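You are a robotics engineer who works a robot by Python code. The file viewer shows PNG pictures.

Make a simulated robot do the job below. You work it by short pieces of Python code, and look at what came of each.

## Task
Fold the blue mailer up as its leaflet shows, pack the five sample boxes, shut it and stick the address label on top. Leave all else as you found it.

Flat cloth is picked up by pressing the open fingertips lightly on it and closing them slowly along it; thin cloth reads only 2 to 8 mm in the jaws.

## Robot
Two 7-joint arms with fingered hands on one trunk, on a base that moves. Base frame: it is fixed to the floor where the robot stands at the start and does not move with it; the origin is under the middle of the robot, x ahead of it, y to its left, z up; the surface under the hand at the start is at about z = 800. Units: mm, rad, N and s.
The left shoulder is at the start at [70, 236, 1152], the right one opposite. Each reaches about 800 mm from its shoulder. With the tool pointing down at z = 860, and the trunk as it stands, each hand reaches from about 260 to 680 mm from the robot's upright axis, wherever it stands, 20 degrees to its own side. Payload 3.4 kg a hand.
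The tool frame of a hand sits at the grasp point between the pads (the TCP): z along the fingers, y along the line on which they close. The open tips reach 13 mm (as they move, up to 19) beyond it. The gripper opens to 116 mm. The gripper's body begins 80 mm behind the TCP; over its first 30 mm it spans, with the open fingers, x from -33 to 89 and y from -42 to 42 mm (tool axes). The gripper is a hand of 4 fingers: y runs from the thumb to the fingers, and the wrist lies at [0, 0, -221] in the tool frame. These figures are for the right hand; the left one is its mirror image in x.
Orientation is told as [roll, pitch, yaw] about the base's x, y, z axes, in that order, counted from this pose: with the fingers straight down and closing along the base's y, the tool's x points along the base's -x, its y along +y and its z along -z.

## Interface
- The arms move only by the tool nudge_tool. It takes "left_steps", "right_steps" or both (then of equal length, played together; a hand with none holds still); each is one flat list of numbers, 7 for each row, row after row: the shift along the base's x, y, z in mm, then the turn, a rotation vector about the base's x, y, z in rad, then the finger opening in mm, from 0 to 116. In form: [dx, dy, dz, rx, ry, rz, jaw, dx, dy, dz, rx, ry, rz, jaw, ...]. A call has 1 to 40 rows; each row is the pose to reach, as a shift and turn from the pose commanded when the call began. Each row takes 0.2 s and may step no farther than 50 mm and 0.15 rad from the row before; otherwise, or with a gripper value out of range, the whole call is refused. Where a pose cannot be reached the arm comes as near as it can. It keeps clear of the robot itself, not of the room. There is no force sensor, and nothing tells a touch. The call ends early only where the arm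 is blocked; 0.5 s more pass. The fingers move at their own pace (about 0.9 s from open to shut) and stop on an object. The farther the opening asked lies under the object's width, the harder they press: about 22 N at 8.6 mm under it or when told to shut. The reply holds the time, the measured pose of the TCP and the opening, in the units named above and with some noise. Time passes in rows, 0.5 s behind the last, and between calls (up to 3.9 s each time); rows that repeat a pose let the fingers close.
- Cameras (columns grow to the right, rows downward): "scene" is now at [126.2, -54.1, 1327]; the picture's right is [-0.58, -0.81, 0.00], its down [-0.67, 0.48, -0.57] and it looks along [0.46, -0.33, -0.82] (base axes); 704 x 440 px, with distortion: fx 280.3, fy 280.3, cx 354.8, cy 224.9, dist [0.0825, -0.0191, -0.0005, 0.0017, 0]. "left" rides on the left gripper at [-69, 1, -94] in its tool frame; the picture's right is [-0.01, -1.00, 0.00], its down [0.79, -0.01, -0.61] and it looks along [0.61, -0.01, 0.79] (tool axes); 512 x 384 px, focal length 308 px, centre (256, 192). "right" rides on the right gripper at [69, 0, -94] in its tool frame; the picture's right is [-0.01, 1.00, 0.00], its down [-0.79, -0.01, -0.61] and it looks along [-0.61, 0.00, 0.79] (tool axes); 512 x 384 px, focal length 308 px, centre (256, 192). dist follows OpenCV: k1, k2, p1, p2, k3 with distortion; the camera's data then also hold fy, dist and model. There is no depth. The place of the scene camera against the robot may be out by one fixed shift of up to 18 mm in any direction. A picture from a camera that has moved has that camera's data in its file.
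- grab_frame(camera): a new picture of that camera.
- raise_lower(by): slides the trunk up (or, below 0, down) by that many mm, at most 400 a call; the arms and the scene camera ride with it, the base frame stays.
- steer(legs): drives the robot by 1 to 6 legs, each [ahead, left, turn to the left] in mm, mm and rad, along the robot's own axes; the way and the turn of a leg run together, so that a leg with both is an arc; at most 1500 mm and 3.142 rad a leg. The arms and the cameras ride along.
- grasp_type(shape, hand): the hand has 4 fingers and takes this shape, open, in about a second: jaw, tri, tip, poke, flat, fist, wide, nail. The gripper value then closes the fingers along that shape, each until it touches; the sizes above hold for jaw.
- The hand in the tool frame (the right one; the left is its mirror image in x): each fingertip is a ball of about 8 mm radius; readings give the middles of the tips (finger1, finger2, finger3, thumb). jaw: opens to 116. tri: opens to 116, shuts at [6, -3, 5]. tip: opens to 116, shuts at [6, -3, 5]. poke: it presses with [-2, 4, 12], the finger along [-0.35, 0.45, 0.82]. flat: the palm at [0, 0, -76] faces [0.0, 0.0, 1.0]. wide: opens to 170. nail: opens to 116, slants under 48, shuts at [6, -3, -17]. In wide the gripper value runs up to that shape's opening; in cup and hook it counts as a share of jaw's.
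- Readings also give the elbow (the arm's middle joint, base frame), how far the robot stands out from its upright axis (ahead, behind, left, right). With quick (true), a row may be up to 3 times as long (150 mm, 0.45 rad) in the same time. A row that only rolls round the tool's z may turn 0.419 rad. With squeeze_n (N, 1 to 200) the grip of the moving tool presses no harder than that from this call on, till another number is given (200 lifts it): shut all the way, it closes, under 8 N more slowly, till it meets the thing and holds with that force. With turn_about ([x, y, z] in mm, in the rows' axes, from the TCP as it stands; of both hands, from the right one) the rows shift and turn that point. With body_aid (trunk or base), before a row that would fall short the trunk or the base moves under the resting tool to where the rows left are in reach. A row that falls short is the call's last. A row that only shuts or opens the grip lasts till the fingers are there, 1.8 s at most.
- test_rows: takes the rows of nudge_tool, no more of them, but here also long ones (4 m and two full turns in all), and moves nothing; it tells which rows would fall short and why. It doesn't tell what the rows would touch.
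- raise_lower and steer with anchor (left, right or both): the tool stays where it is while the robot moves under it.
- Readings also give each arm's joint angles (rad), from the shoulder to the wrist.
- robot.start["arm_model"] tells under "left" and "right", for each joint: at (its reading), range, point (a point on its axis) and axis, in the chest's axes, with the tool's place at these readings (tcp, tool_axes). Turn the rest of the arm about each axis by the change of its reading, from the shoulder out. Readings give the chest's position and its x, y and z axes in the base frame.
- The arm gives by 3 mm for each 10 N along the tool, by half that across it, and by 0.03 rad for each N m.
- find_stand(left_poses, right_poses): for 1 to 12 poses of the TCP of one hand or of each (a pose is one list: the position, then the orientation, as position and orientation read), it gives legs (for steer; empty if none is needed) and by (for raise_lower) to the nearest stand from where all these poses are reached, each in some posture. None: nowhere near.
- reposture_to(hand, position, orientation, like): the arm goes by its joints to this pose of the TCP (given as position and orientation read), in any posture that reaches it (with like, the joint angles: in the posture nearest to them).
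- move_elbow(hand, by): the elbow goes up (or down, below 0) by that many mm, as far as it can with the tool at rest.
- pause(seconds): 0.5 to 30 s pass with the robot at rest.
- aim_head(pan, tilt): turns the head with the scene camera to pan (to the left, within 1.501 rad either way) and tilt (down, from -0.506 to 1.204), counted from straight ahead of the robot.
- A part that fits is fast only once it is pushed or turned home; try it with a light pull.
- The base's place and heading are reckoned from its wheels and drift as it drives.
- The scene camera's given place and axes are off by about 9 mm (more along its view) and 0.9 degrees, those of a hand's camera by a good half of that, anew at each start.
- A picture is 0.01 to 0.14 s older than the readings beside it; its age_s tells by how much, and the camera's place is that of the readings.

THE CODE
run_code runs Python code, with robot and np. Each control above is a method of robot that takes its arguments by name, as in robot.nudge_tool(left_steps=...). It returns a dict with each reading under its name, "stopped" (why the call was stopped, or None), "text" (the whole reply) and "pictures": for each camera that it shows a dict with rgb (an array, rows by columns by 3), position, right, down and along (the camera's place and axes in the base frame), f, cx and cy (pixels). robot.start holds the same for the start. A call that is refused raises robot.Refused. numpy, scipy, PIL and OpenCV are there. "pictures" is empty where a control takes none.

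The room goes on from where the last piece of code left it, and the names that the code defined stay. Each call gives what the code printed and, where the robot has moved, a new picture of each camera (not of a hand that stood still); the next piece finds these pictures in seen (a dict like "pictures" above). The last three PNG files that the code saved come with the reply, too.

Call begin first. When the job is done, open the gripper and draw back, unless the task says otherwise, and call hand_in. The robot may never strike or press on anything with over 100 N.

Request:
begin()

```text
The code runs in /workdir/runs/start0.
time: 0.0
left_position: [412.4, -23.5, 1059.2]
left_orientation: [0.002, -0.002, 0.0]
left_width: 115.9
left_shape: jaw
left_fingertips: [[-18.7, 66.3, 4.5], [19.6, 66.6, 5.6], [18.5, -66.2, 5.2], [-18.6, -66.4, 4.6]]
left_joint angles: [1.698, 0.197, -1.307, 1.597, -1.436, 1.854, -0.136]
left_elbow: [339.9, 260.9, 1195.3]
right_position: [357.0, -354.2, 1053.6]
right_orientation: [0.001, 0.0, -0.001]
right_width: 116.0
right_shape: jaw
right_fingertips: [[19.5, 65.6, 4.5], [-18.6, 66.0, 4.8], [-19.4, -65.7, 5.1], [19.0, -66.4, 5.0]]
right_joint angles: [0.956, 1.433, -0.492, 2.129, -1.382, 2.009, 2.265]
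right_elbow: [127.2, -504.9, 1143.8]
trunk travel left (down, up): [-658.0, 282.0]
robot x, y, heading: [-0.4, 1.7, -0.001]
stands out: [506.0, 263.0, 323.0, 576.0]
chest position: [3.0, -1.3, 1150.2]
chest axes: [[1.0, 0.0, -0.0024], [0.0, 1.0, 0.0015], [0.0024, -0.0015, 1.0]]
head pan, tilt: [-0.621, 0.96]
at 0 s; pictures: scene, right, left
```

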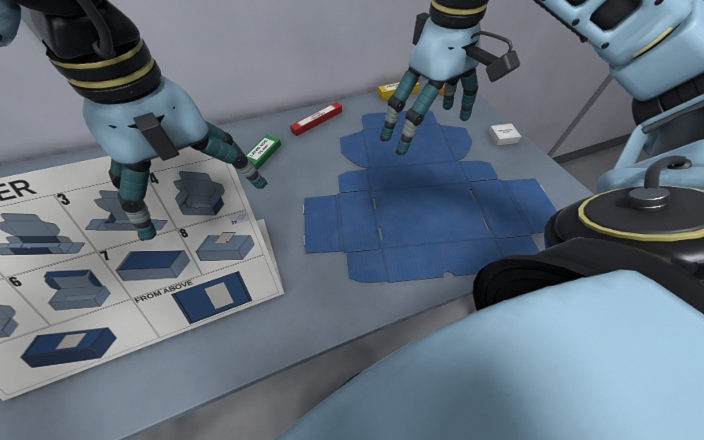

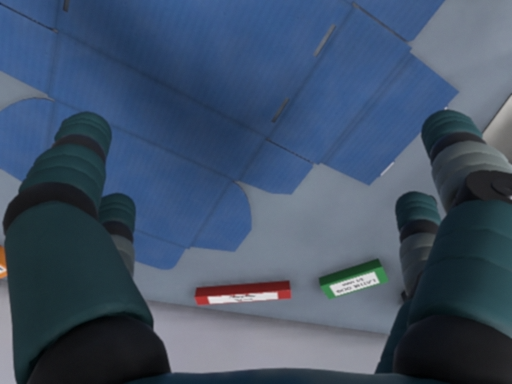

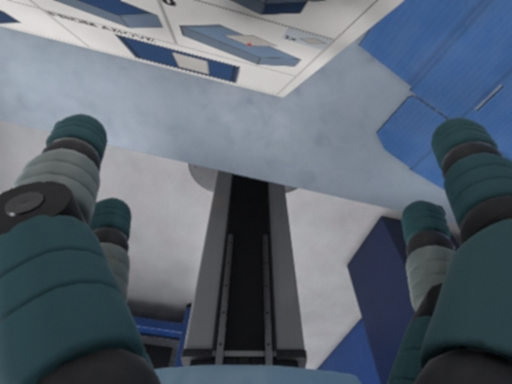

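```python
import json, time, cv2
from PIL import Image
s=robot.start
for k,v in s.items():
    if k not in('pictures','text'): print(k, v)
for c,p in s['pictures'].items():
    print(c,{k:v for k,v in p.items() if k!='rgb'})
def save(img,name,sc=1):
    if sc!=1: img=cv2.resize(img,None,fx=sc,fy=sc,interpolation=cv2.INTER_CUBIC)
    Image.fromarray(img).save(name)
save(s['pictures']['scene']['rgb'],'a.png',2)
print([m for m in dir(robot) if not m.startswith('_')])
```

```text
stopped None
time 0.0
left_position [412.4, -23.5, 1059.2]
left_orientation [0.002, -0.002, 0.0]
left_width 115.9
left_shape jaw
left_fingertips [[-18.7, 66.3, 4.5], [19.6, 66.6, 5.6], [18.5, -66.2, 5.2], [-18.6, -66.4, 4.6]]
left_joint angles [1.698, 0.197, -1.307, 1.597, -1.436, 1.854, -0.136]
left_elbow [339.9, 260.9, 1195.3]
right_position [357.0, -354.2, 1053.6]
right_orientation [0.001, 0.0, -0.001]
right_width 116.0
right_shape jaw
right_fingertips [[19.5, 65.6, 4.5], [-18.6, 66.0, 4.8], [-19.4, -65.7, 5.1], [19.0, -66.4, 5.0]]
right_joint angles [0.956, 1.433, -0.492, 2.129, -1.382, 2.009, 2.265]
right_elbow [127.2, -504.9, 1143.8]
trunk travel left (down, up) [-658.0, 282.0]
robot x, y, heading [-0.4, 1.7, -0.001]
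stands out [506.0, 263.0, 323.0, 576.0]
chest position [3.0, -1.3, 1150.2]
chest axes [[1.0, 0.0, -0.0024], [0.0, 1.0, 0.0015], [0.0024, -0.0015, 1.0]]
head pan, tilt [-0.621, 0.96]
arm_model {'left': {'at': [1.69768, 0.19775, -1.30638, 1.59698, -1.43588, 1.85389, -0.13631], 'range': [[-1.15192, 2.96706], [-0.40143, 2.56563], [-2.56563, 2.56563], [0.03491, 2.51327], [-2.86234, 2.86234], [-2.00713, 2.00713], [-3.00197, 3.00197]], 'point': [[67.2, 170.9, 0.0], [67.2, 237.8, -0.1], [147.0, 253.9, 10.3], [337.6, 264.4, 42.6], [378.1, 177.0, 73.7], [404.7, -19.2, 131.8], [405.0, -19.3, 76.8]], 'axis': [[0.0, -1.0, 0.0015], [-0.1289, 0.0014, 0.9917], [-0.9723, -0.1967, -0.1261], [0.1754, -0.2576, -0.9502], [-0.1289, 0.9509, -0.2815], [0.9907, 0.1356, 0.0046], [-0.0048, 0.0016, 1.0]], 'slides': [False, False, False, False, False, False, False], 'tcp': [405.8, -19.6, -89.6], 'tool_axes': [[-1.0, 0.0003, -0.0048], [0.0003, 1.0, -0.0016], [0.0048, -0.0016, -1.0]]}, 'right': {'at': [0.95679, 1.43222, -0.49253, 2.12913, -1.3823, 2.00818, 2.26509], 'range': [[-1.15192, 2.96706], [-0.40143, 2.56563], [-2.56563, 2.56563], [0.03491, 2.51327], [-2.86234, 2.86234], [-2.00713, 2.00713], [-3.00197, 3.00197]], 'point': [[67.2, -167.5, 0.5], [67.2, -234.4, 0.6], [76.5, -315.7, -5.8], [123.7, -503.4, -7.7], [207.4, -470.1, 38.5], [350.7, -350.3, 126.2], [350.9, -350.4, 71.2]], 'axis': [[0.0, -1.0, 0.0015], [-0.5742, -0.0012, -0.8187], [0.113, -0.9905, -0.0778], [-0.4429, -0.1204, 0.8885], [0.6944, 0.5807, 0.4248], [-0.64, 0.7683, -0.0041], [0.0037, -0.0022, -1.0]], 'slides': [False, False, False, False, False, False, False], 'tcp': [351.5, -350.8, -95.2], 'tool_axes': [[-1.0, -0.0002, -0.0037], [-0.0002, 1.0, -0.0022], [0.0037, -0.0022, -1.0]]}}
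scene {'position': array([ 126.2,  -54.1, 1327. ]), 'right': array([-5.821e-01, -8.131e-01,  2.000e-04]), 'down': array([-0.6676,  0.4778, -0.571 ]), 'along': array([ 0.4642, -0.3325, -0.8209]), 'f': 280.3, 'cx': 354.8, 'cy': 224.9, 'fy': 280.3, 'dist': array([ 0.0825, -0.0191, -0.0005,  0.0017,  0.    ]), 'model': 'radial', 'age_s': 0.02}
right {'position': array([ 287.3, -352.1, 1148.2]), 'right': array([9.9e-03, 1.0e+00, 6.0e-04]), 'down': array([ 0.7955, -0.0082,  0.6059]), 'along': array([ 0.6059, -0.0055, -0.7955]), 'f': 308.4, 'cx': 256.0, 'cy': 192.0, 'age_s': 0.032}
left {'position': array([ 477.8,  -22.1, 1154.5]), 'right': array([ 0.0097, -1.    , -0.0013]), 'down': array([-0.7951, -0.0085,  0.6064]), 'along': array([-0.6064, -0.0049, -0.7951]), 'f': 308.4, 'cx': 256.0, 'cy': 192.0, 'age_s': 0.037}
['Refused', 'start']
at 0 s; pictures: a.png
```

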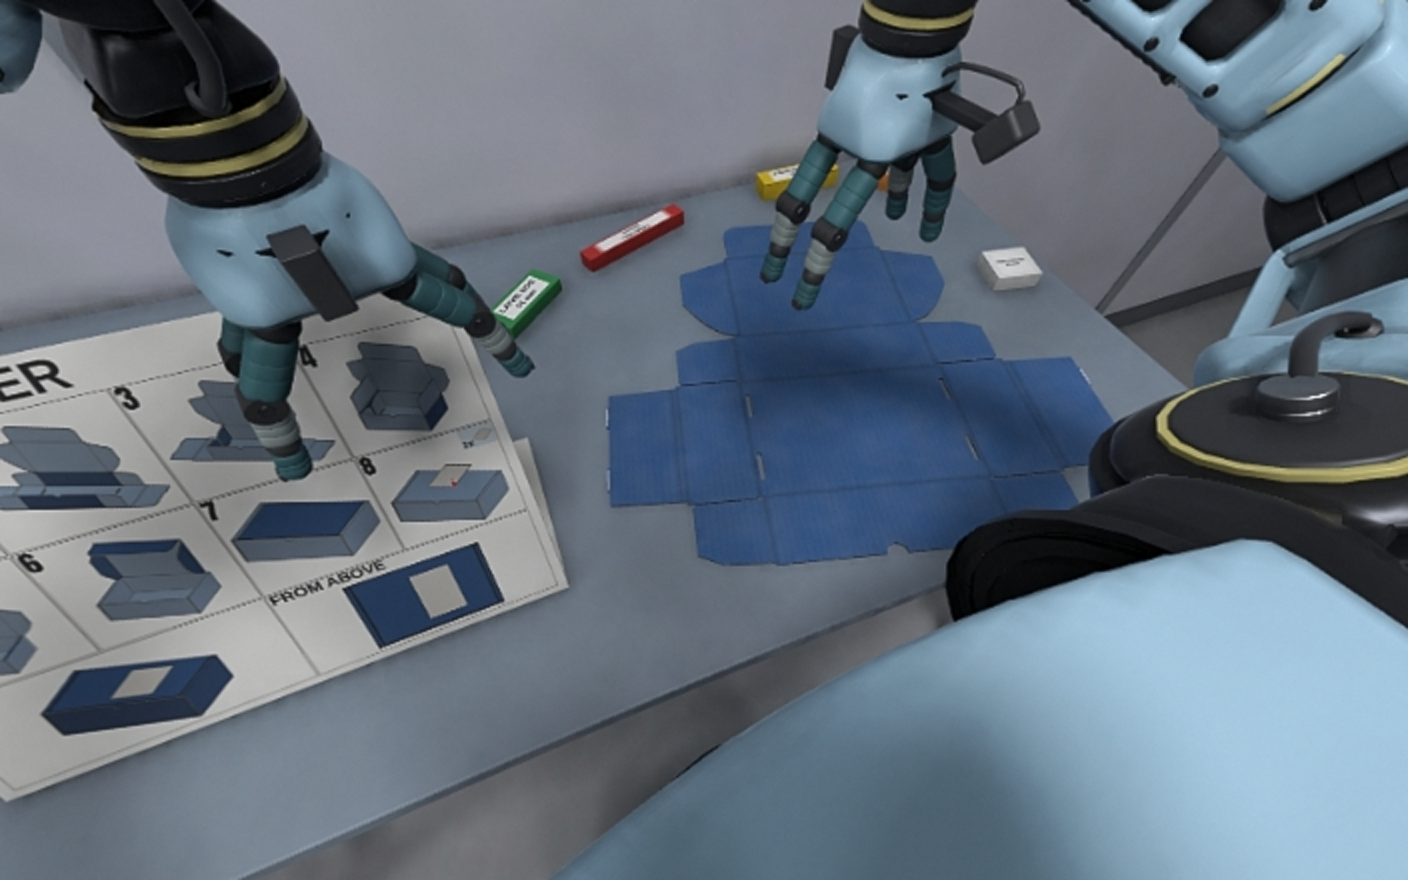

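```python
r=robot.aim_head(pan=0.15,tilt=0.8)
print(r['text'])
print(r['pictures'].keys())
def grab(c):
    r=robot.grab_frame(camera=c)
    return r['pictures'][c]
p=grab('scene'); save(p['rgb'],'a.png',2)
r=robot.aim_head(pan=0.9,tilt=0.7)
p=grab('scene'); save(p['rgb'],'b.png',2)
r=robot.aim_head(pan=-1.2,tilt=0.7)
p=grab('scene'); save(p['rgb'],'c.png',2)
```

```text
time: 1.5
left_position: [412.7, -23.3, 1059.3]
left_orientation: [0.002, 0.0, 0.0]
left_width: 115.9
left_shape: jaw
left_fingertips: [[-18.7, 66.3, 4.5], [19.6, 66.6, 5.6], [18.5, -66.2, 5.2], [-18.6, -66.4, 4.6]]
left_joint angles: [1.698, 0.197, -1.307, 1.595, -1.435, 1.855, -0.138]
left_elbow: [339.9, 260.9, 1195.3]
right_position: [356.5, -354.2, 1053.8]
right_orientation: [0.003, 0.0, -0.001]
right_width: 116.0
right_shape: jaw
right_fingertips: [[19.5, 65.6, 4.5], [-18.6, 66.0, 4.8], [-19.4, -65.7, 5.1], [19.0, -66.4, 5.0]]
right_joint angles: [0.956, 1.433, -0.492, 2.129, -1.381, 2.009, 2.265]
right_elbow: [127.2, -504.9, 1143.8]
trunk travel left (down, up): [-658.0, 282.0]
robot x, y, heading: [-0.4, 1.7, -0.001]
stands out: [507.0, 263.0, 323.0, 576.0]
chest position: [3.0, -1.3, 1150.2]
chest axes: [[1.0, 0.0, -0.0024], [0.0, 1.0, 0.0014], [0.0024, -0.0014, 1.0]]
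head pan, tilt: [0.15, 0.798]
dict_keys([])
at 5 s; pictures: scene, a.png, b.png, c.png
```

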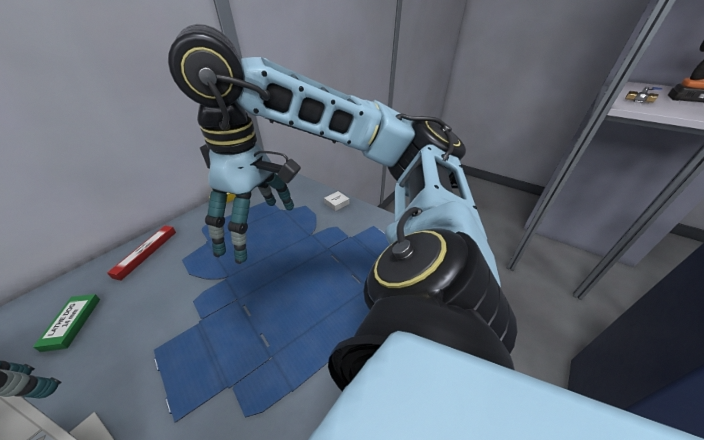

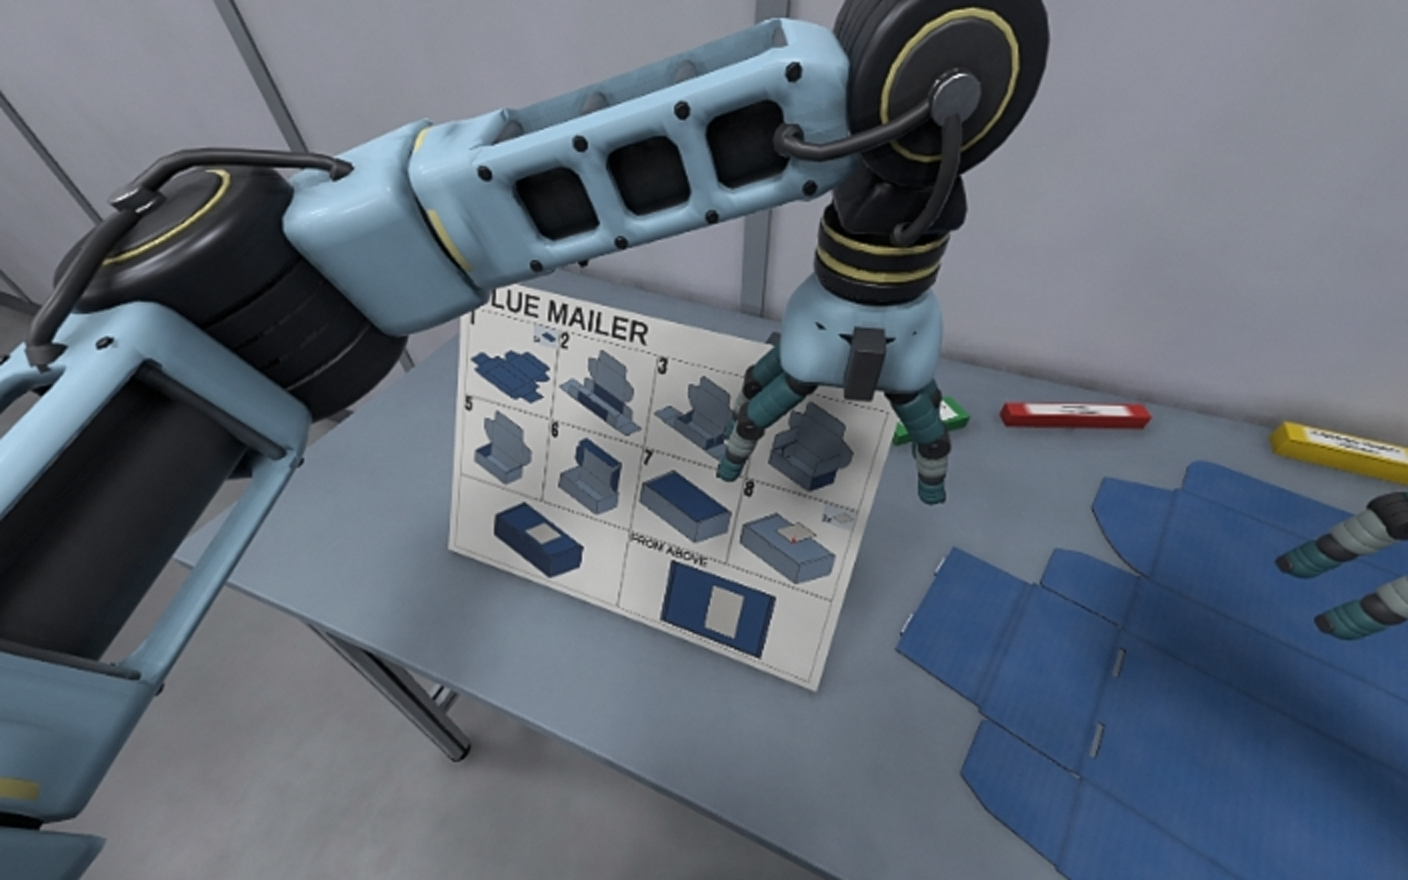

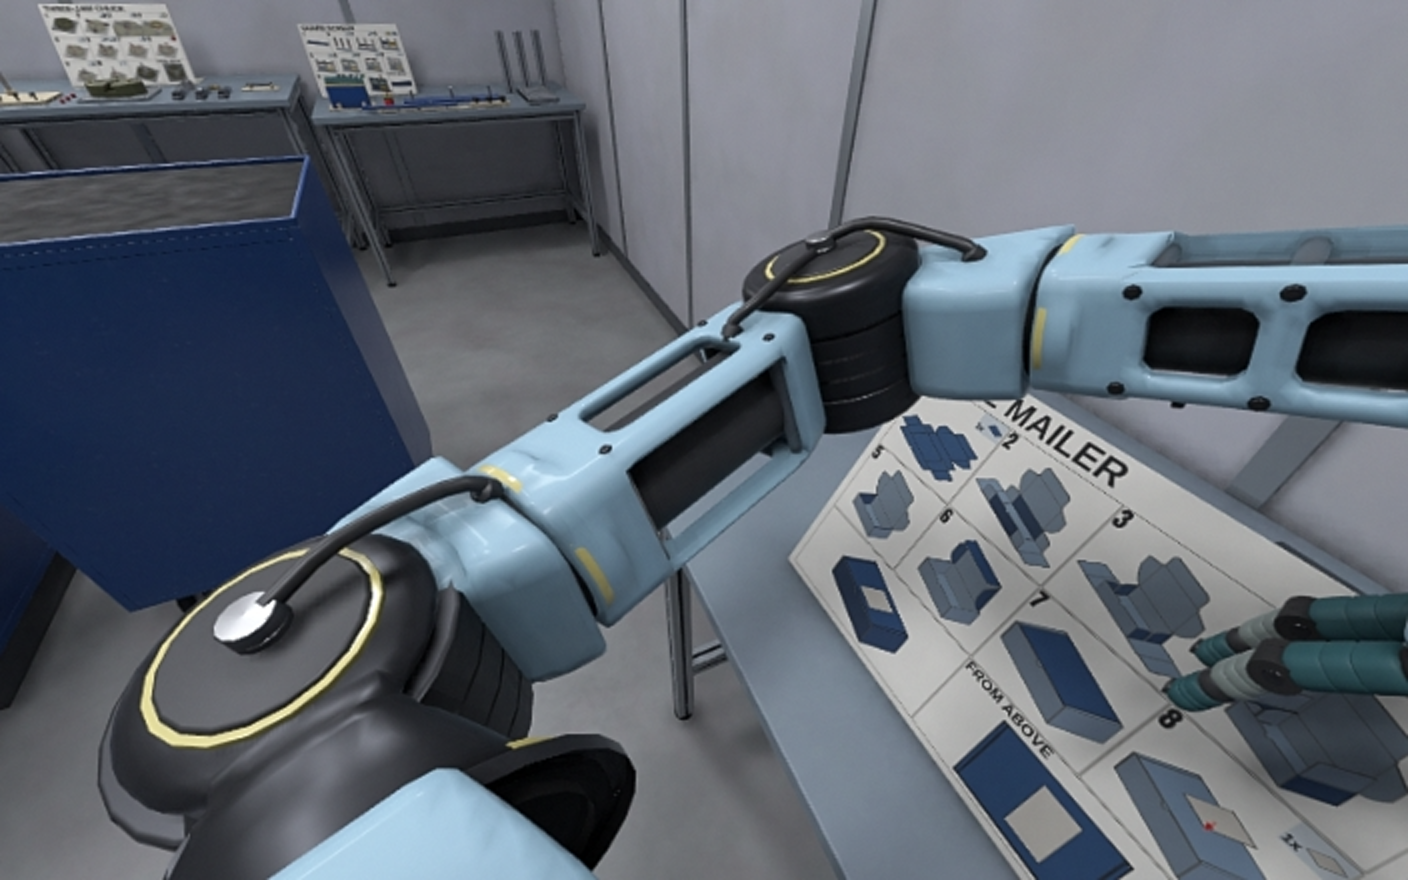

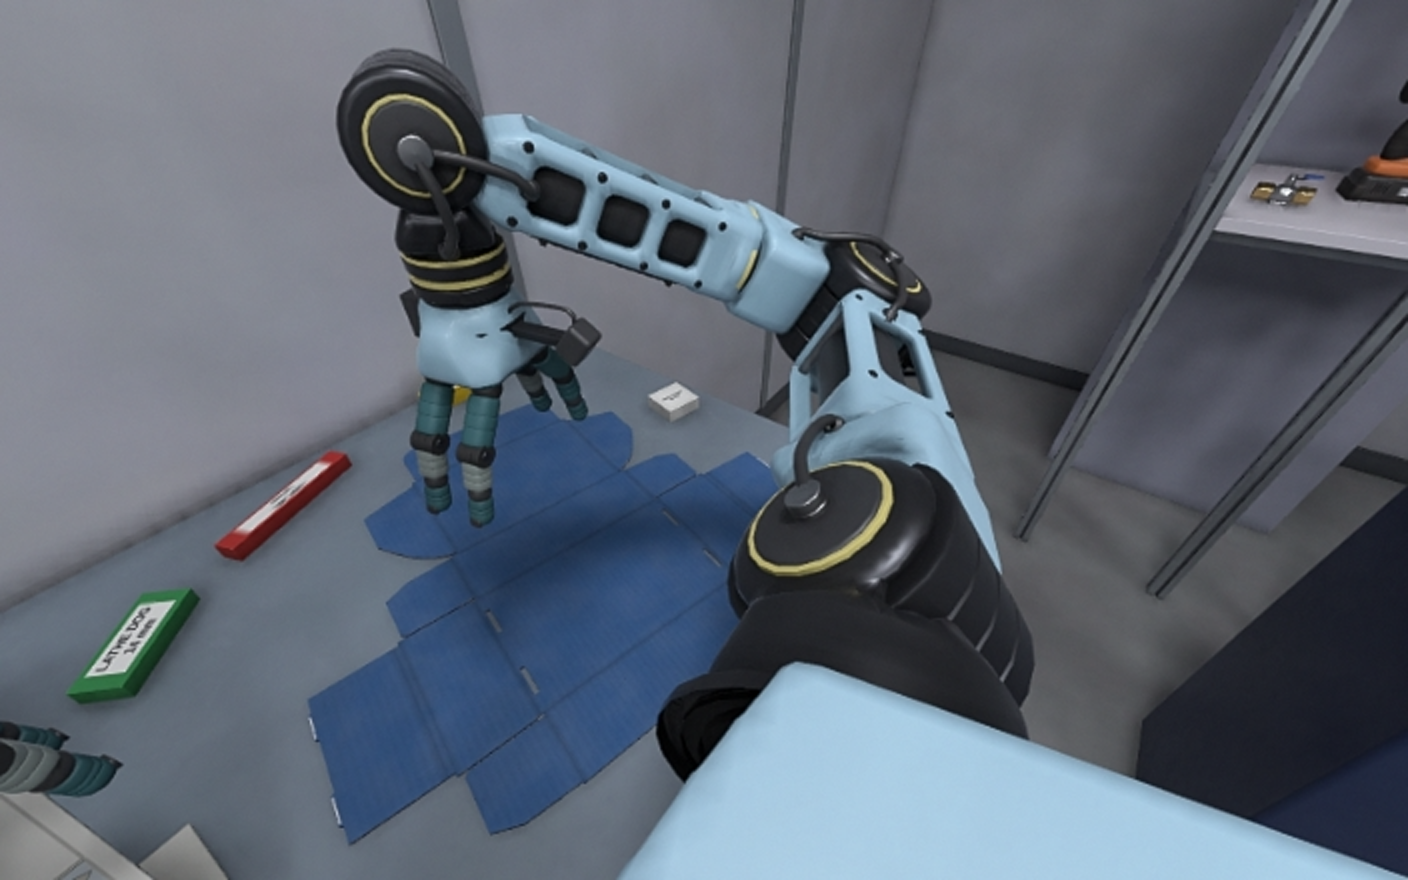

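```python
from scipy.spatial.transform import Rotation as Rot, Slerp
from PIL import ImageDraw
R0=np.diag([-1.,1,-1])
def o2R(o): return Rot.from_euler('xyz',o).as_matrix()@R0
def R2o(R): return Rot.from_matrix(R@R0).as_euler('xyz')
def proj(p,P):
    P=np.asarray(P,float); d=P-p['position']
    z=d@p['along']; x=d@p['right']/z; y=d@p['down']/z
    if 'dist' in p and p.get('dist') is not None:
        k1,k2,p1,p2,k3=p['dist']; r2=x*x+y*y
        rad=1+k1*r2+k2*r2*r2+k3*r2**3
        x,y=x*rad+2*p1*x*y+p2*(r2+2*x*x), y*rad+p1*(r2+2*y*y)+2*p2*x*y
        bad=(r2>2.6)
        x=np.where(bad,-99,x)
    u=p['cx']+p['f']*x; v=p['cy']+p.get('fy',p['f'])*y
    u=np.where(z>0,u,-9999)
    return np.stack([u,v],-1)
def ray(p,u,v):
    x=(u-p['cx'])/p['f']; y=(v-p['cy'])/p.get('fy',p['f'])
    if 'dist' in p and p.get('dist') is not None:
        xd,yd=x,y
        k1,k2,p1,p2,k3=p['dist']
        for _ in range(30):
            r2=x*x+y*y; rad=1+k1*r2+k2*r2*r2+k3*r2**3
            x,y=(xd-2*p1*x*y-p2*(r2+2*x*x))/rad,(yd-p1*(r2+2*y*y)-2*p2*x*y)/rad
    d=p['along']+x*p['right']+y*p['down']
    return d/np.linalg.norm(d)
def px(p,u,v,z=800):
    d=ray(p,u,v); return p['position']+d*(z-p['position'][2])/d[2]
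def ortho(p,x0,x1,y0,y1,z=800,res=1.0,grid=50):
    xs=np.arange(x1,x0,-res); ys=np.arange(y1,y0,-res)
    X,Y=np.meshgrid(xs,ys,indexing='ij')
    uv=proj(p,np.stack([X,Y,np.full_like(X,z)],-1)).astype(np.float32)
    im=cv2.remap(p['rgb'],uv[...,0],uv[...,1],cv2.INTER_CUBIC)
    if grid:
        for x in np.arange(np.ceil(x0/grid)*grid,x1,grid):
            r=int((x1-x)/res); cv2.line(im,(0,r),(12,r),(255,255,0),1); cv2.putText(im,str(int(x)),(14,r+4),0,0.4,(255,255,0),1)
            for y in np.arange(np.ceil(y0/grid)*grid,y1,grid):
                c=int((y1-y)/res); cv2.drawMarker(im,(c,r),(255,255,0),cv2.MARKER_CROSS,5,1)
        for y in np.arange(np.ceil(y0/grid)*grid,y1,grid):
            c=int((y1-y)/res); cv2.putText(im,str(int(y)),(c-14,12),0,0.4,(255,255,0),1)
    return im
save(ortho(robot.start['pictures']['scene'],0,800,-900,400,res=1),'a.png')
robot.aim_head(pan=-0.2,tilt=0.9)
p=grab('scene'); save(ortho(p,0,900,-900,700,res=1.2),'b.png')
```

```text
at 7 s; pictures: scene, a.png, b.png
```

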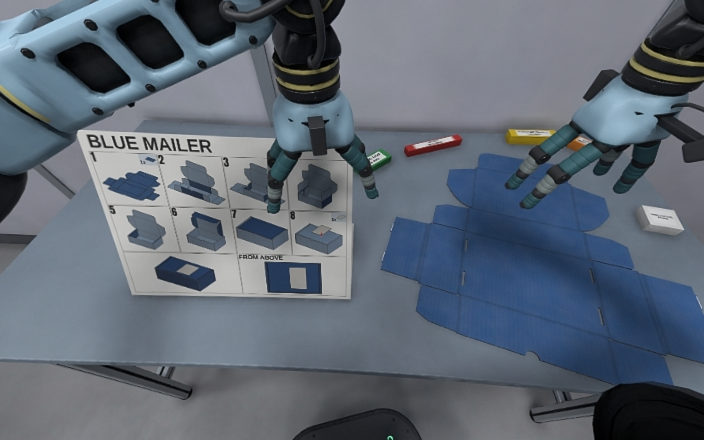

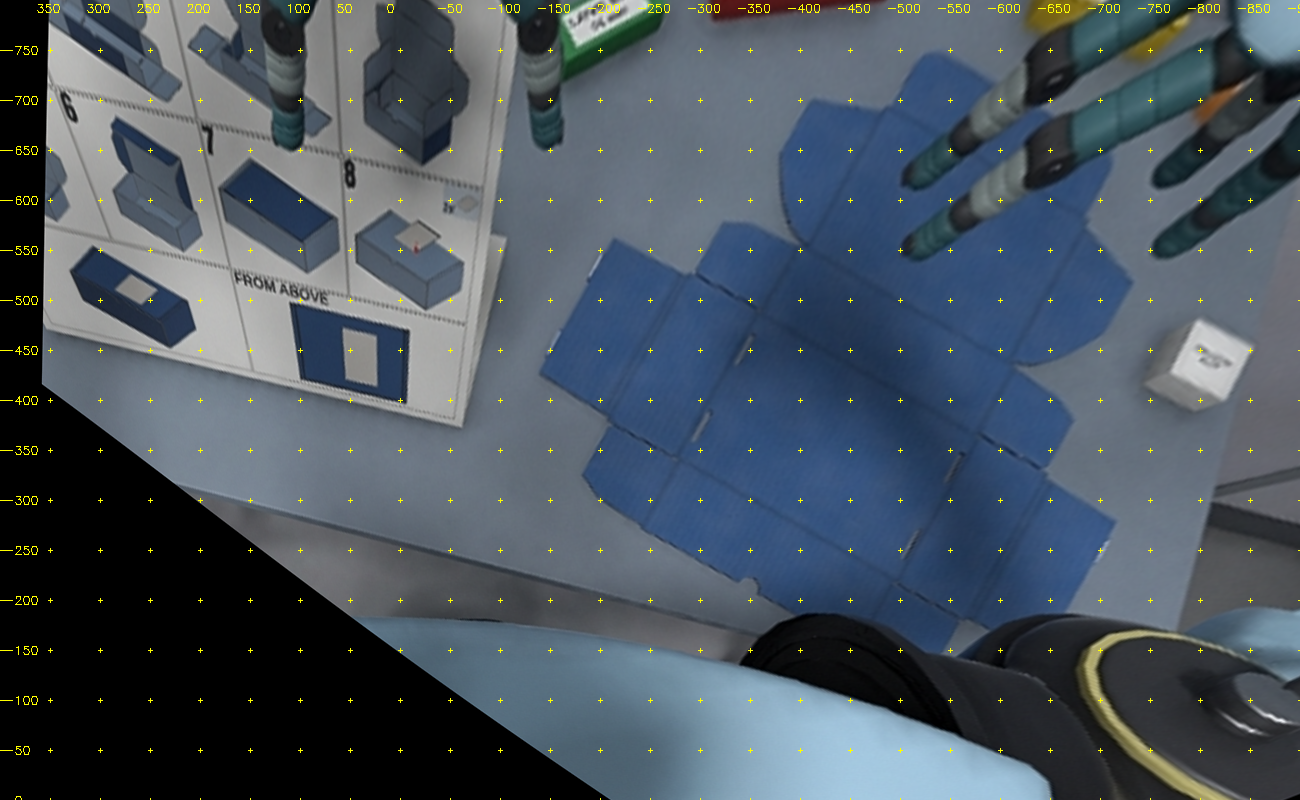

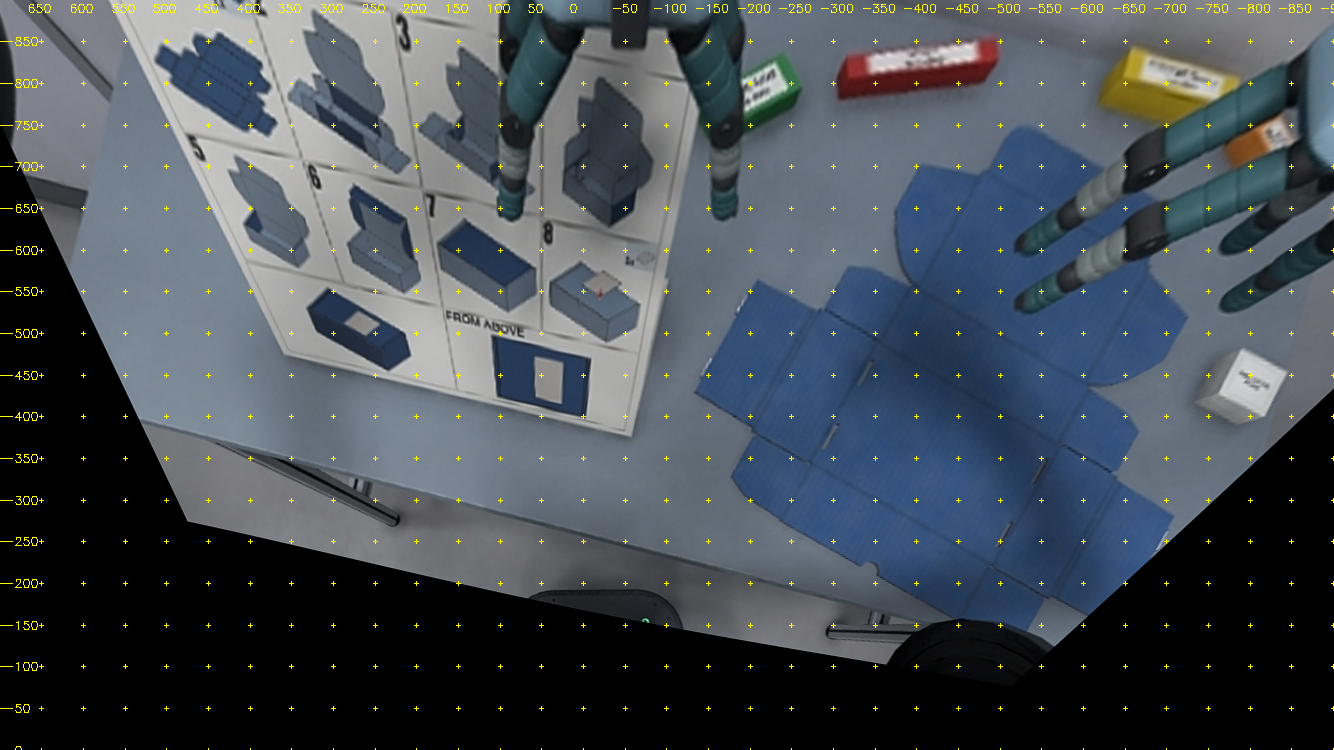

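```python
AM=robot.start['arm_model']
ST=dict(robot.start)
CMD={h:dict(p=np.array(ST[h+'_position'],float),R=o2R(ST[h+'_orientation']),j=116.) for h in('left','right')}
LOG=[]
def upd(r):
    global ST
    ST={k:v for k,v in r.items() if k!='pictures'}
    return r
def meas(h): return np.array(ST[h+'_position'],float), o2R(ST[h+'_orientation'])
def resync(hs=('left','right')):
    for h in hs: CMD[h]['p'],CMD[h]['R']=meas(h)
def grab(c):
    r=robot.grab_frame(camera=c)
    if 'left_position' in r: upd(r)
    return r['pictures'][c]
def show():
    for h in('left','right'):
        p,R=meas(h)
        print(h,'p',np.round(p,1),'o',ST[h+'_orientation'],'w',ST[h+'_width'],ST[h+'_shape'],'err',np.round(p-CMD[h]['p'],1),np.round(Rot.from_matrix(R@CMD[h]['R'].T).as_rotvec(),3),'q',ST[h+'_joint angles'],'elb',ST[h+'_elbow'])
    print('t',ST['time'],'base',ST['robot x, y, heading'],'chest',ST['chest position'])
def chest():
    return np.array(ST['chest position'],float), np.array(ST['chest axes'],float).T
def fk(h,q,ch=None,full=False):
    m=AM[h]; R=np.eye(3); t=np.zeros(3); pts=[];axs=[]
    for i in range(7):
        a=np.array(m['axis'][i]); a=a/np.linalg.norm(a); c=np.array(m['point'][i])
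        pts.append(R@c+t); axs.append(R@a)
        th=q[i]-m['at'][i]; K=np.array([[0,-a[2],a[1]],[a[2],0,-a[0]],[-a[1],a[0],0]])
        Ri=np.eye(3)+np.sin(th)*K+(1-np.cos(th))*K@K
        t=R@(c-Ri@c)+t; R=R@Ri
    p=R@np.array(m['tcp'])+t; Rt=R@np.array(m['tool_axes']).T
    cp,cR=ch if ch is not None else chest()
    if full: return cR@p+cp,cR@Rt,np.array(pts)@cR.T+cp,np.array(axs)@cR.T
    return cR@p+cp,cR@Rt
for h in('left','right'):
    p,R=fk(h,ST[h+'_joint angles']); print(p,R2o(R),ST[h+'_position'])
def ik(h,p,R,q0,ch=None,it=80,marg=0.03):
    q=np.array(q0,float); lim=np.array(AM[h]['range'])
    for _ in range(it):
        pp,RR,pts,axs=fk(h,q,ch,True)
        e=np.r_[(p-pp)/300,Rot.from_matrix(R@RR.T).as_rotvec()]
        if np.linalg.norm(e)<1e-3: break
        J=np.vstack([np.cross(axs,pp-pts).T/300,axs.T])
        free=np.ones(7,bool)
        for _2 in range(3):
            Jf=J*free
            dq=Jf.T@np.linalg.solve(Jf@Jf.T+1e-3*np.eye(6),e)
            bad=((q<=lim[:,0]+marg)&(dq<0))|((q>=lim[:,1]-marg)&(dq>0))
            if not bad.any(): break
            free&=~bad
        n=np.abs(dq).max()
        if n>0.3: dq*=0.3/n
        q=np.clip(q+dq,lim[:,0]+marg,lim[:,1]-marg)
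    return q,np.linalg.norm(e)
def interp(a,b,step=30,rstep=0.12,n=None):
    (p0,Ra,j0),(p1,Rb,j1)=a,b
    rv=Rot.from_matrix(Rb@Ra.T).as_rotvec()
    if n is None: n=max(1,int(np.ceil(max(np.linalg.norm(p1-p0)/step,np.linalg.norm(rv)/rstep)-1e-6)))
    return [(p0+(p1-p0)*k/n,Rot.from_rotvec(rv*k/n).as_matrix()@Ra,j0+(j1-j0)*k/n) for k in range(1,n+1)]
def cur(h): return (CMD[h]['p'].copy(),CMD[h]['R'].copy(),CMD[h]['j'])
def rows_of(h,poses):
    out=[]
    for p,R,j in poses:
        out+=list(p-CMD[h]['p'])+list(Rot.from_matrix(R@CMD[h]['R'].T).as_rotvec())+[j]
    return [round(float(x),4) for x in out]
LAST={}
def play(left=None,right=None,**kw):
    P={h:list(v) for h,v in(('left',left),('right',right)) if v}
    n=max(len(v) for v in P.values())
    for v in P.values(): v+= [v[-1]]*(n-len(v))
    i=0
    while i<n:
        k=min(40,n-i)
        for h,v in P.items():
            for m in range(k):
                if np.linalg.norm(Rot.from_matrix(v[i+m][1]@CMD[h]['R'].T).as_rotvec())>2.6: k=min(k,m); break
        a={h+'_steps':rows_of(h,v[i:i+k]) for h,v in P.items()}
        r=upd(robot.nudge_tool(**a,**kw)); LAST.update(r['pictures'])
        for h,v in P.items():
            CMD[h].update(p=v[i+k-1][0].copy(),R=v[i+k-1][1].copy(),j=v[i+k-1][2])
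        if r['stopped']:
            print('STOPPED:',r['stopped']); print(r['text'][:600]); resync(list(P)); return False
        i+=k
    return True
def path(h,*wps,step=30,rstep=0.12,start=None):
    a=start or cur(h); out=[]
    for w in wps:
        w=tuple(w)+(None,)*(3-len(w))
        b=(a[0] if w[0] is None else np.array(w[0],float),a[1] if w[1] is None else w[1],a[2] if w[2] is None else w[2])
        out+=interp(a,b,step,rstep); a=b
    return out
def go(h,p=None,R=None,j=None,step=35,rstep=0.13,**kw):
    return play(**{h:path(h,(p,R,j),step=step,rstep=rstep)},**kw)
def test(left=None,right=None):
    a={h+'_steps':rows_of(h,v) for h,v in(('left',left),('right',right)) if v}
    r=robot.test_rows(**a); return r['text']
print(test(left=path('left',([330,100,1120],o2R([0,0,-1.5])),(None,o2R([0,0,-3.0])))))
print(test(left=path('left',([330,100,1120],o2R([0,0,1.5])),(None,o2R([0,0,2.9])))))
```

```text
[ 408.44859773  -20.90109778 1059.48359488] [ 0.00072538 -0.00270219 -0.0006458 ] [412.4, -23.5, 1059.2]
[ 354.00504605 -352.27902142 1053.60543288] [-0.00134871 -0.00021499 -0.00037815] [357.0, -354.2, 1053.6]
every row is in reach
left fingertips at the last pose, as now bent (base frame): [[318.0, 34.0, 1116.0], [355.0, 39.0, 1116.0], [337.0, 170.0, 1116.0], [299.0, 165.0, 1116.0]]
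every row is in reach
left fingertips at the last pose, as now bent (base frame): [[293.0, 42.0, 1116.0], [330.0, 33.0, 1116.0], [362.0, 162.0, 1116.0], [325.0, 171.0, 1116.0]]
at 7 s; pictures: scene
```

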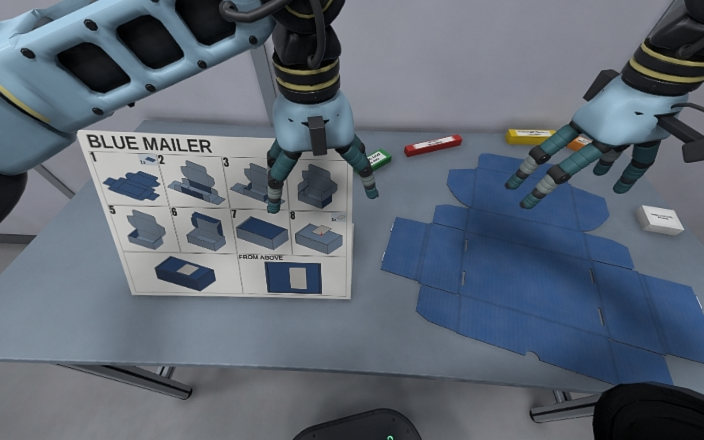

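```python
p=seen['scene']
BL=px(p,133,295); BR=px(p,351,299); e=(BR-BL)/np.linalg.norm(BR-BL)
d=ray(p,78,130); t=((BL-p['position'])@e)/(d@e); TL=p['position']+t*d
print(BL,BR,TL,np.linalg.norm(BR-BL),np.linalg.norm(TL-BL))
LF=dict(BL=BL,e=e,u=(TL-BL)/np.linalg.norm(TL-BL))
def rect(p,O,e,u,a0,a1,b0,b1,res=0.5):
    A,B=np.meshgrid(np.arange(a0,a1,res),np.arange(b1,b0,-res))
    uv=proj(p,O+A[...,None]*e+B[...,None]*u).astype(np.float32)
    return cv2.remap(p['rgb'],uv[...,0],uv[...,1],cv2.INTER_CUBIC)
save(rect(p,BL,e,LF['u'],-10,440,-10,340,0.4),'a.png')
```

```text
[473.47404198 356.71892008 800.        ] [375.52814217 -58.58558959 800.        ] [ 623.42164357  321.35510288 1063.11599512] 426.6980607369209 304.90147536209753
at 7 s; pictures: a.png
```

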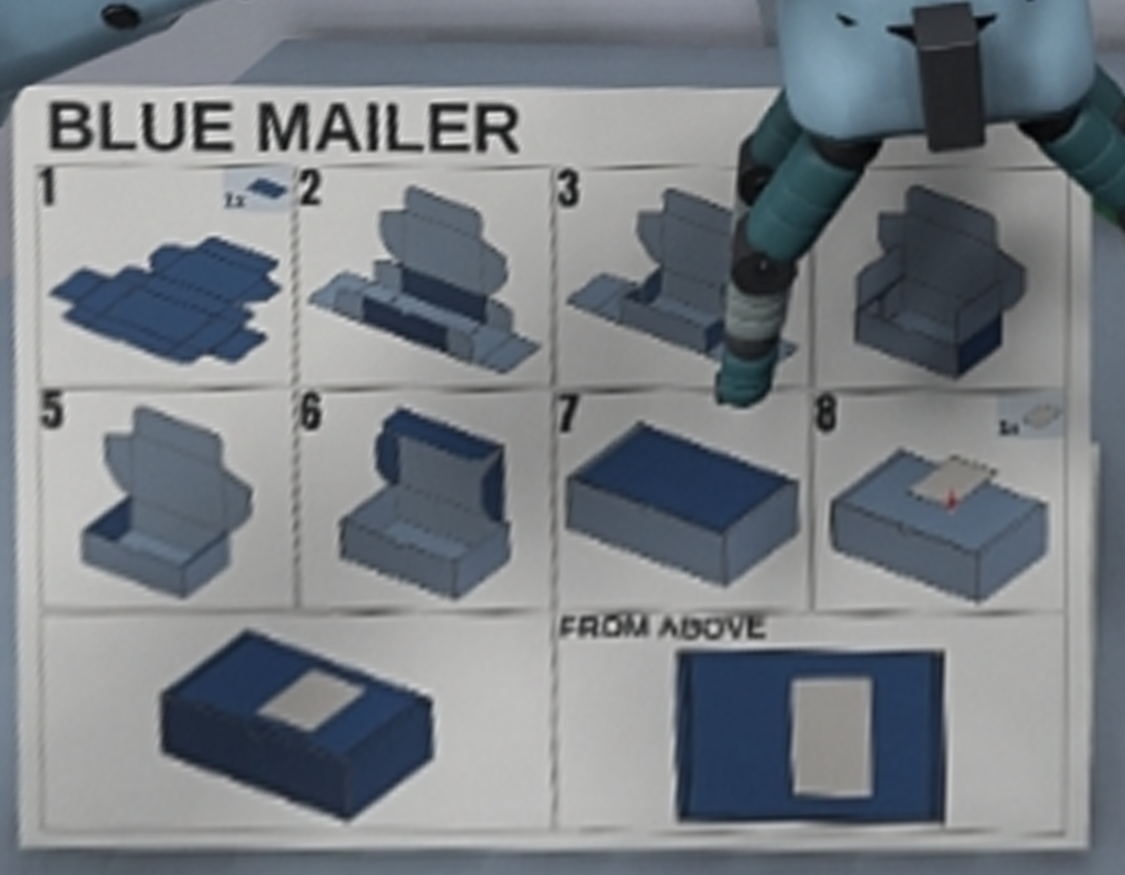

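```python
CAMT={'left':dict(p=np.array([-69,1,-94.]),a=np.array([0.61,-0.01,0.79])),'right':dict(p=np.array([69,0,-94.]),a=np.array([-0.61,0,0.79]))}
def Rz(a): return Rot.from_rotvec([0,0,a]).as_matrix()
def Ry(a): return Rot.from_rotvec([0,a,0]).as_matrix()
def Rx(a): return Rot.from_rotvec([a,0,0]).as_matrix()
def lookpose(h,T,R,dist):
    c=np.array(T,float)-dist*(R@CAMT[h]['a']); return c-R@CAMT[h]['p']
Rl=Rz(-0.23)@Ry(-0.2)@Rz(np.pi)@R0
nrm=np.cross(LF['e'],LF['u'])
Ts=[BL+e*a+LF['u']*b for a,b in[(310,190),(120,190),(120,100),(310,90)]]
Ps=[lookpose('left',T,Rl,215) for T in Ts]
for P in Ps: print(P,(P-BL)@nrm)
pa=path('left',([370,50,1080],o2R([0,0,1.4])),([370,80,1060],o2R([0,0,2.7])))
print(test(left=pa))
play(left=pa)
print(test(left=path('left',*[(P,Rl) for P in Ps],step=100)))
show()
```

```text
[ 421.51407747   49.16146337 1025.95204053] 96.8885779169685
[ 465.12740192  234.08814596 1025.95204053] 96.88857791696849
[420.86627092 244.5267427  948.28616655] 96.88857791696856
[372.33504303  60.7599042  939.656625  ] 96.88857791696854
every row is in reach
left fingertips at the last pose, as now bent (base frame): [[322.0, 30.0, 1056.0], [356.0, 14.0, 1056.0], [413.0, 134.0, 1056.0], [378.0, 150.0, 1056.0]]
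every row is in reach
left fingertips at the last pose, as now bent (base frame): [[337.0, 3.0, 932.0], [374.0, -6.0, 940.0], [404.0, 123.0, 940.0], [367.0, 131.0, 932.0]]
left p [ 367.5   82.2 1060.1] o [-0.001, -0.001, 2.696] w 115.9 jaw err [-2.5  2.2  0.1] [ 0.001  0.    -0.004] q [2.023, 0.634, -1.604, 2.016, -1.143, 1.628, 2.515] elb [285.8, 377.1, 1250.1]
right p [ 356.5 -353.9 1053.9] o [0.003, 0.0, -0.001] w 116.0 jaw err [-0.5  0.3  0.3] [ 0.002 -0.     0.   ] q [0.956, 1.433, -0.492, 2.128, -1.381, 2.007, 2.264] elb [127.2, -504.9, 1143.8]
t 13.5 base [-0.4, 1.7, -0.001] chest [0.7, -0.2, 1151.9]
at 13 s; pictures: scene, left
```

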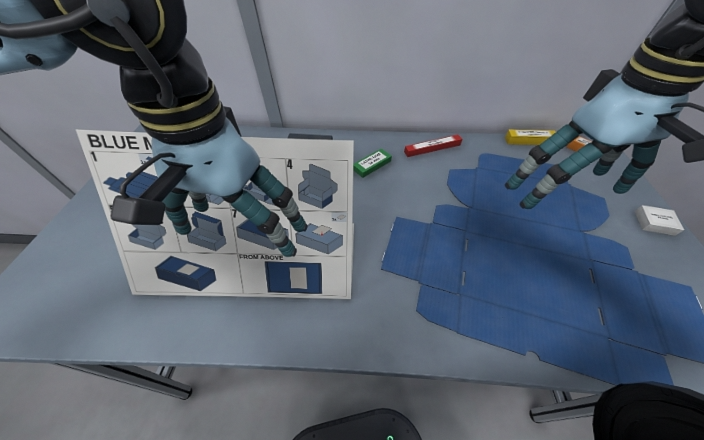

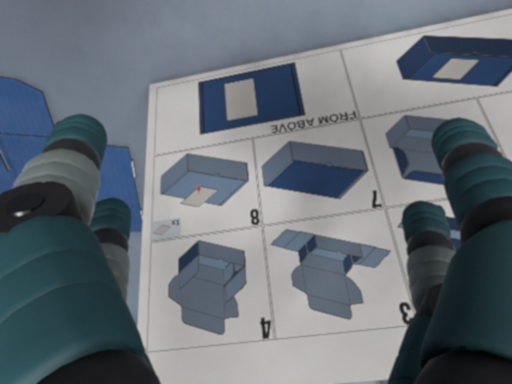

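```python
LP=[]
for P in Ps:
    go('left',P,Rl); LP.append(grab('left'))
ims=[rect(q,BL,e,LF['u'],a-120,a+120,b-90,b+110,0.33) for q,(a,b) in zip(LP,[(310,190),(120,190),(120,100),(310,90)])]
save(np.hstack([ims[1],ims[0]]),'a.png'); save(np.hstack([ims[2],ims[3]]),'b.png')
show()
```

```text
left p [367.4  63.3 941.5] o [-0.002, 0.201, 2.913] w 115.9 jaw err [-4.9  2.5  1.8] [ 0.002 -0.001  0.002] q [1.859, 0.621, -1.794, 2.253, -1.625, 1.349, 2.974] elb [298.6, 373.8, 1211.0]
right p [ 356.6 -353.3 1054. ] o [0.003, 0.0, -0.001] w 116.0 jaw err [-0.4  0.9  0.4] [ 0.002 -0.     0.   ] q [0.956, 1.431, -0.492, 2.126, -1.381, 2.009, 2.264] elb [125.5, -506.1, 1140.7]
t 20.3 base [-0.4, 1.7, -0.001] chest [2.6, -0.5, 1151.8]
at 20 s; pictures: scene, left, a.png, b.png
```

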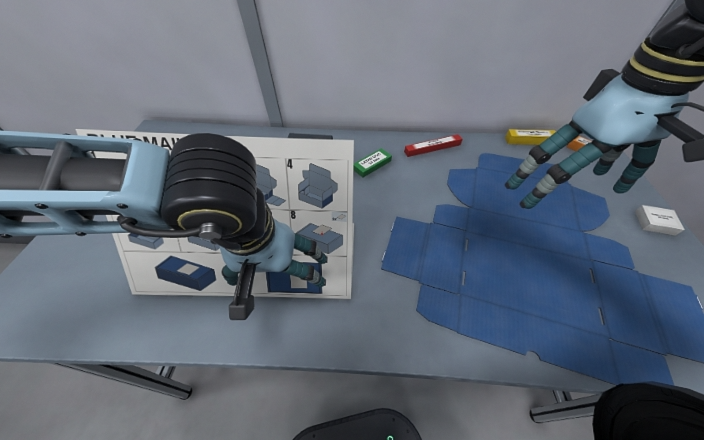

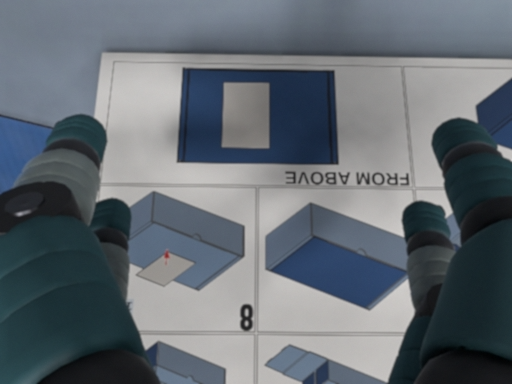

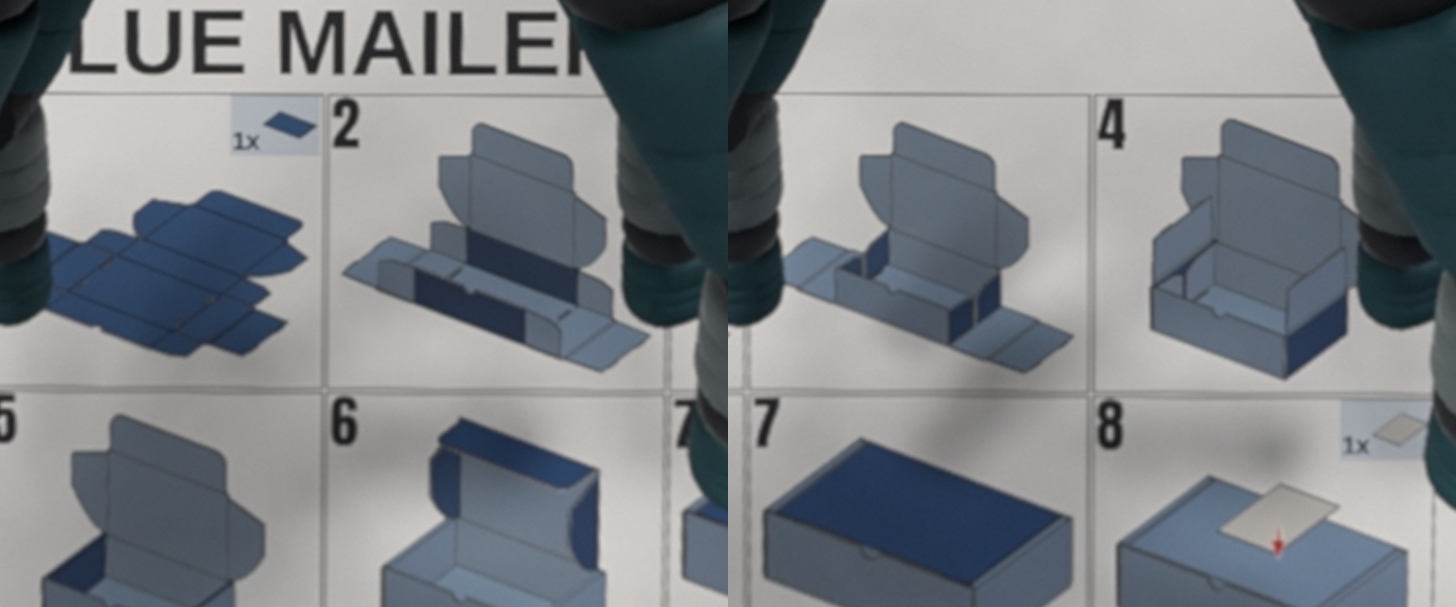

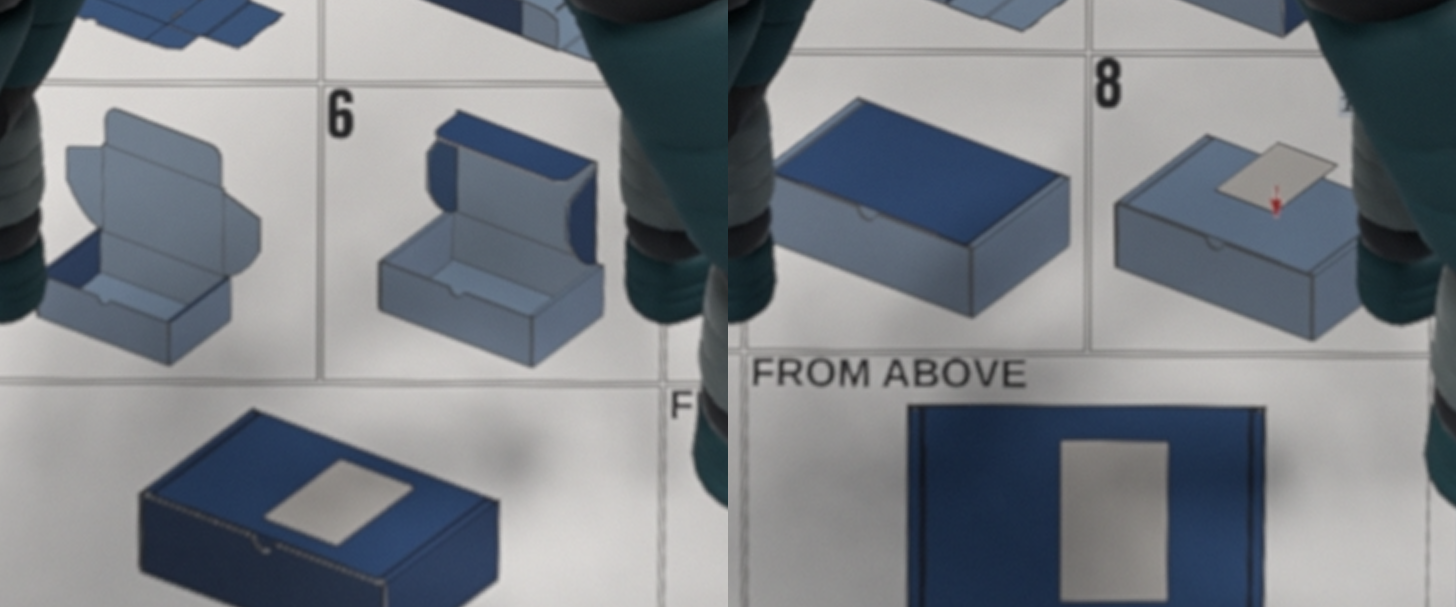

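```python
go('left',[380,60,1060],o2R([0,0,2.6]))
def rl(by,**kw):
    r=upd(robot.raise_lower(by=by,**kw))
    if r['stopped']: print('STOPPED',r['stopped'])
    resync(); return r
rl(150)
go('left',[500,-30,1200],o2R([0,0,2.6]))
show()
q=grab('left'); save(q['rgb'][::-1,::-1].copy(),'a.png',2)
q=grab('scene'); save(q['rgb'],'b.png',2)
```

```text
left p [ 498.6  -30.1 1199.8] o [-0.002, -0.004, 2.599] w 115.9 jaw err [-1.4 -0.1 -0.2] [ 0.004  0.002 -0.001] q [1.894, 0.066, -1.635, 1.147, -1.26, 1.663, 2.115] elb [331.1, 224.8, 1387.3]
right p [ 356.4 -354.2 1203.3] o [0.003, 0.0, -0.001] w 116.0 jaw err [-0.3 -0.7  1.3] [0. 0. 0.] q [0.951, 1.431, -0.483, 2.133, -1.381, 2.011, 2.271] elb [127.2, -504.1, 1295.1]
t 26.3 base [-0.4, 1.7, -0.001] chest [2.7, -3.1, 1301.6]
at 26 s; pictures: scene, right, left, a.png, b.png
```

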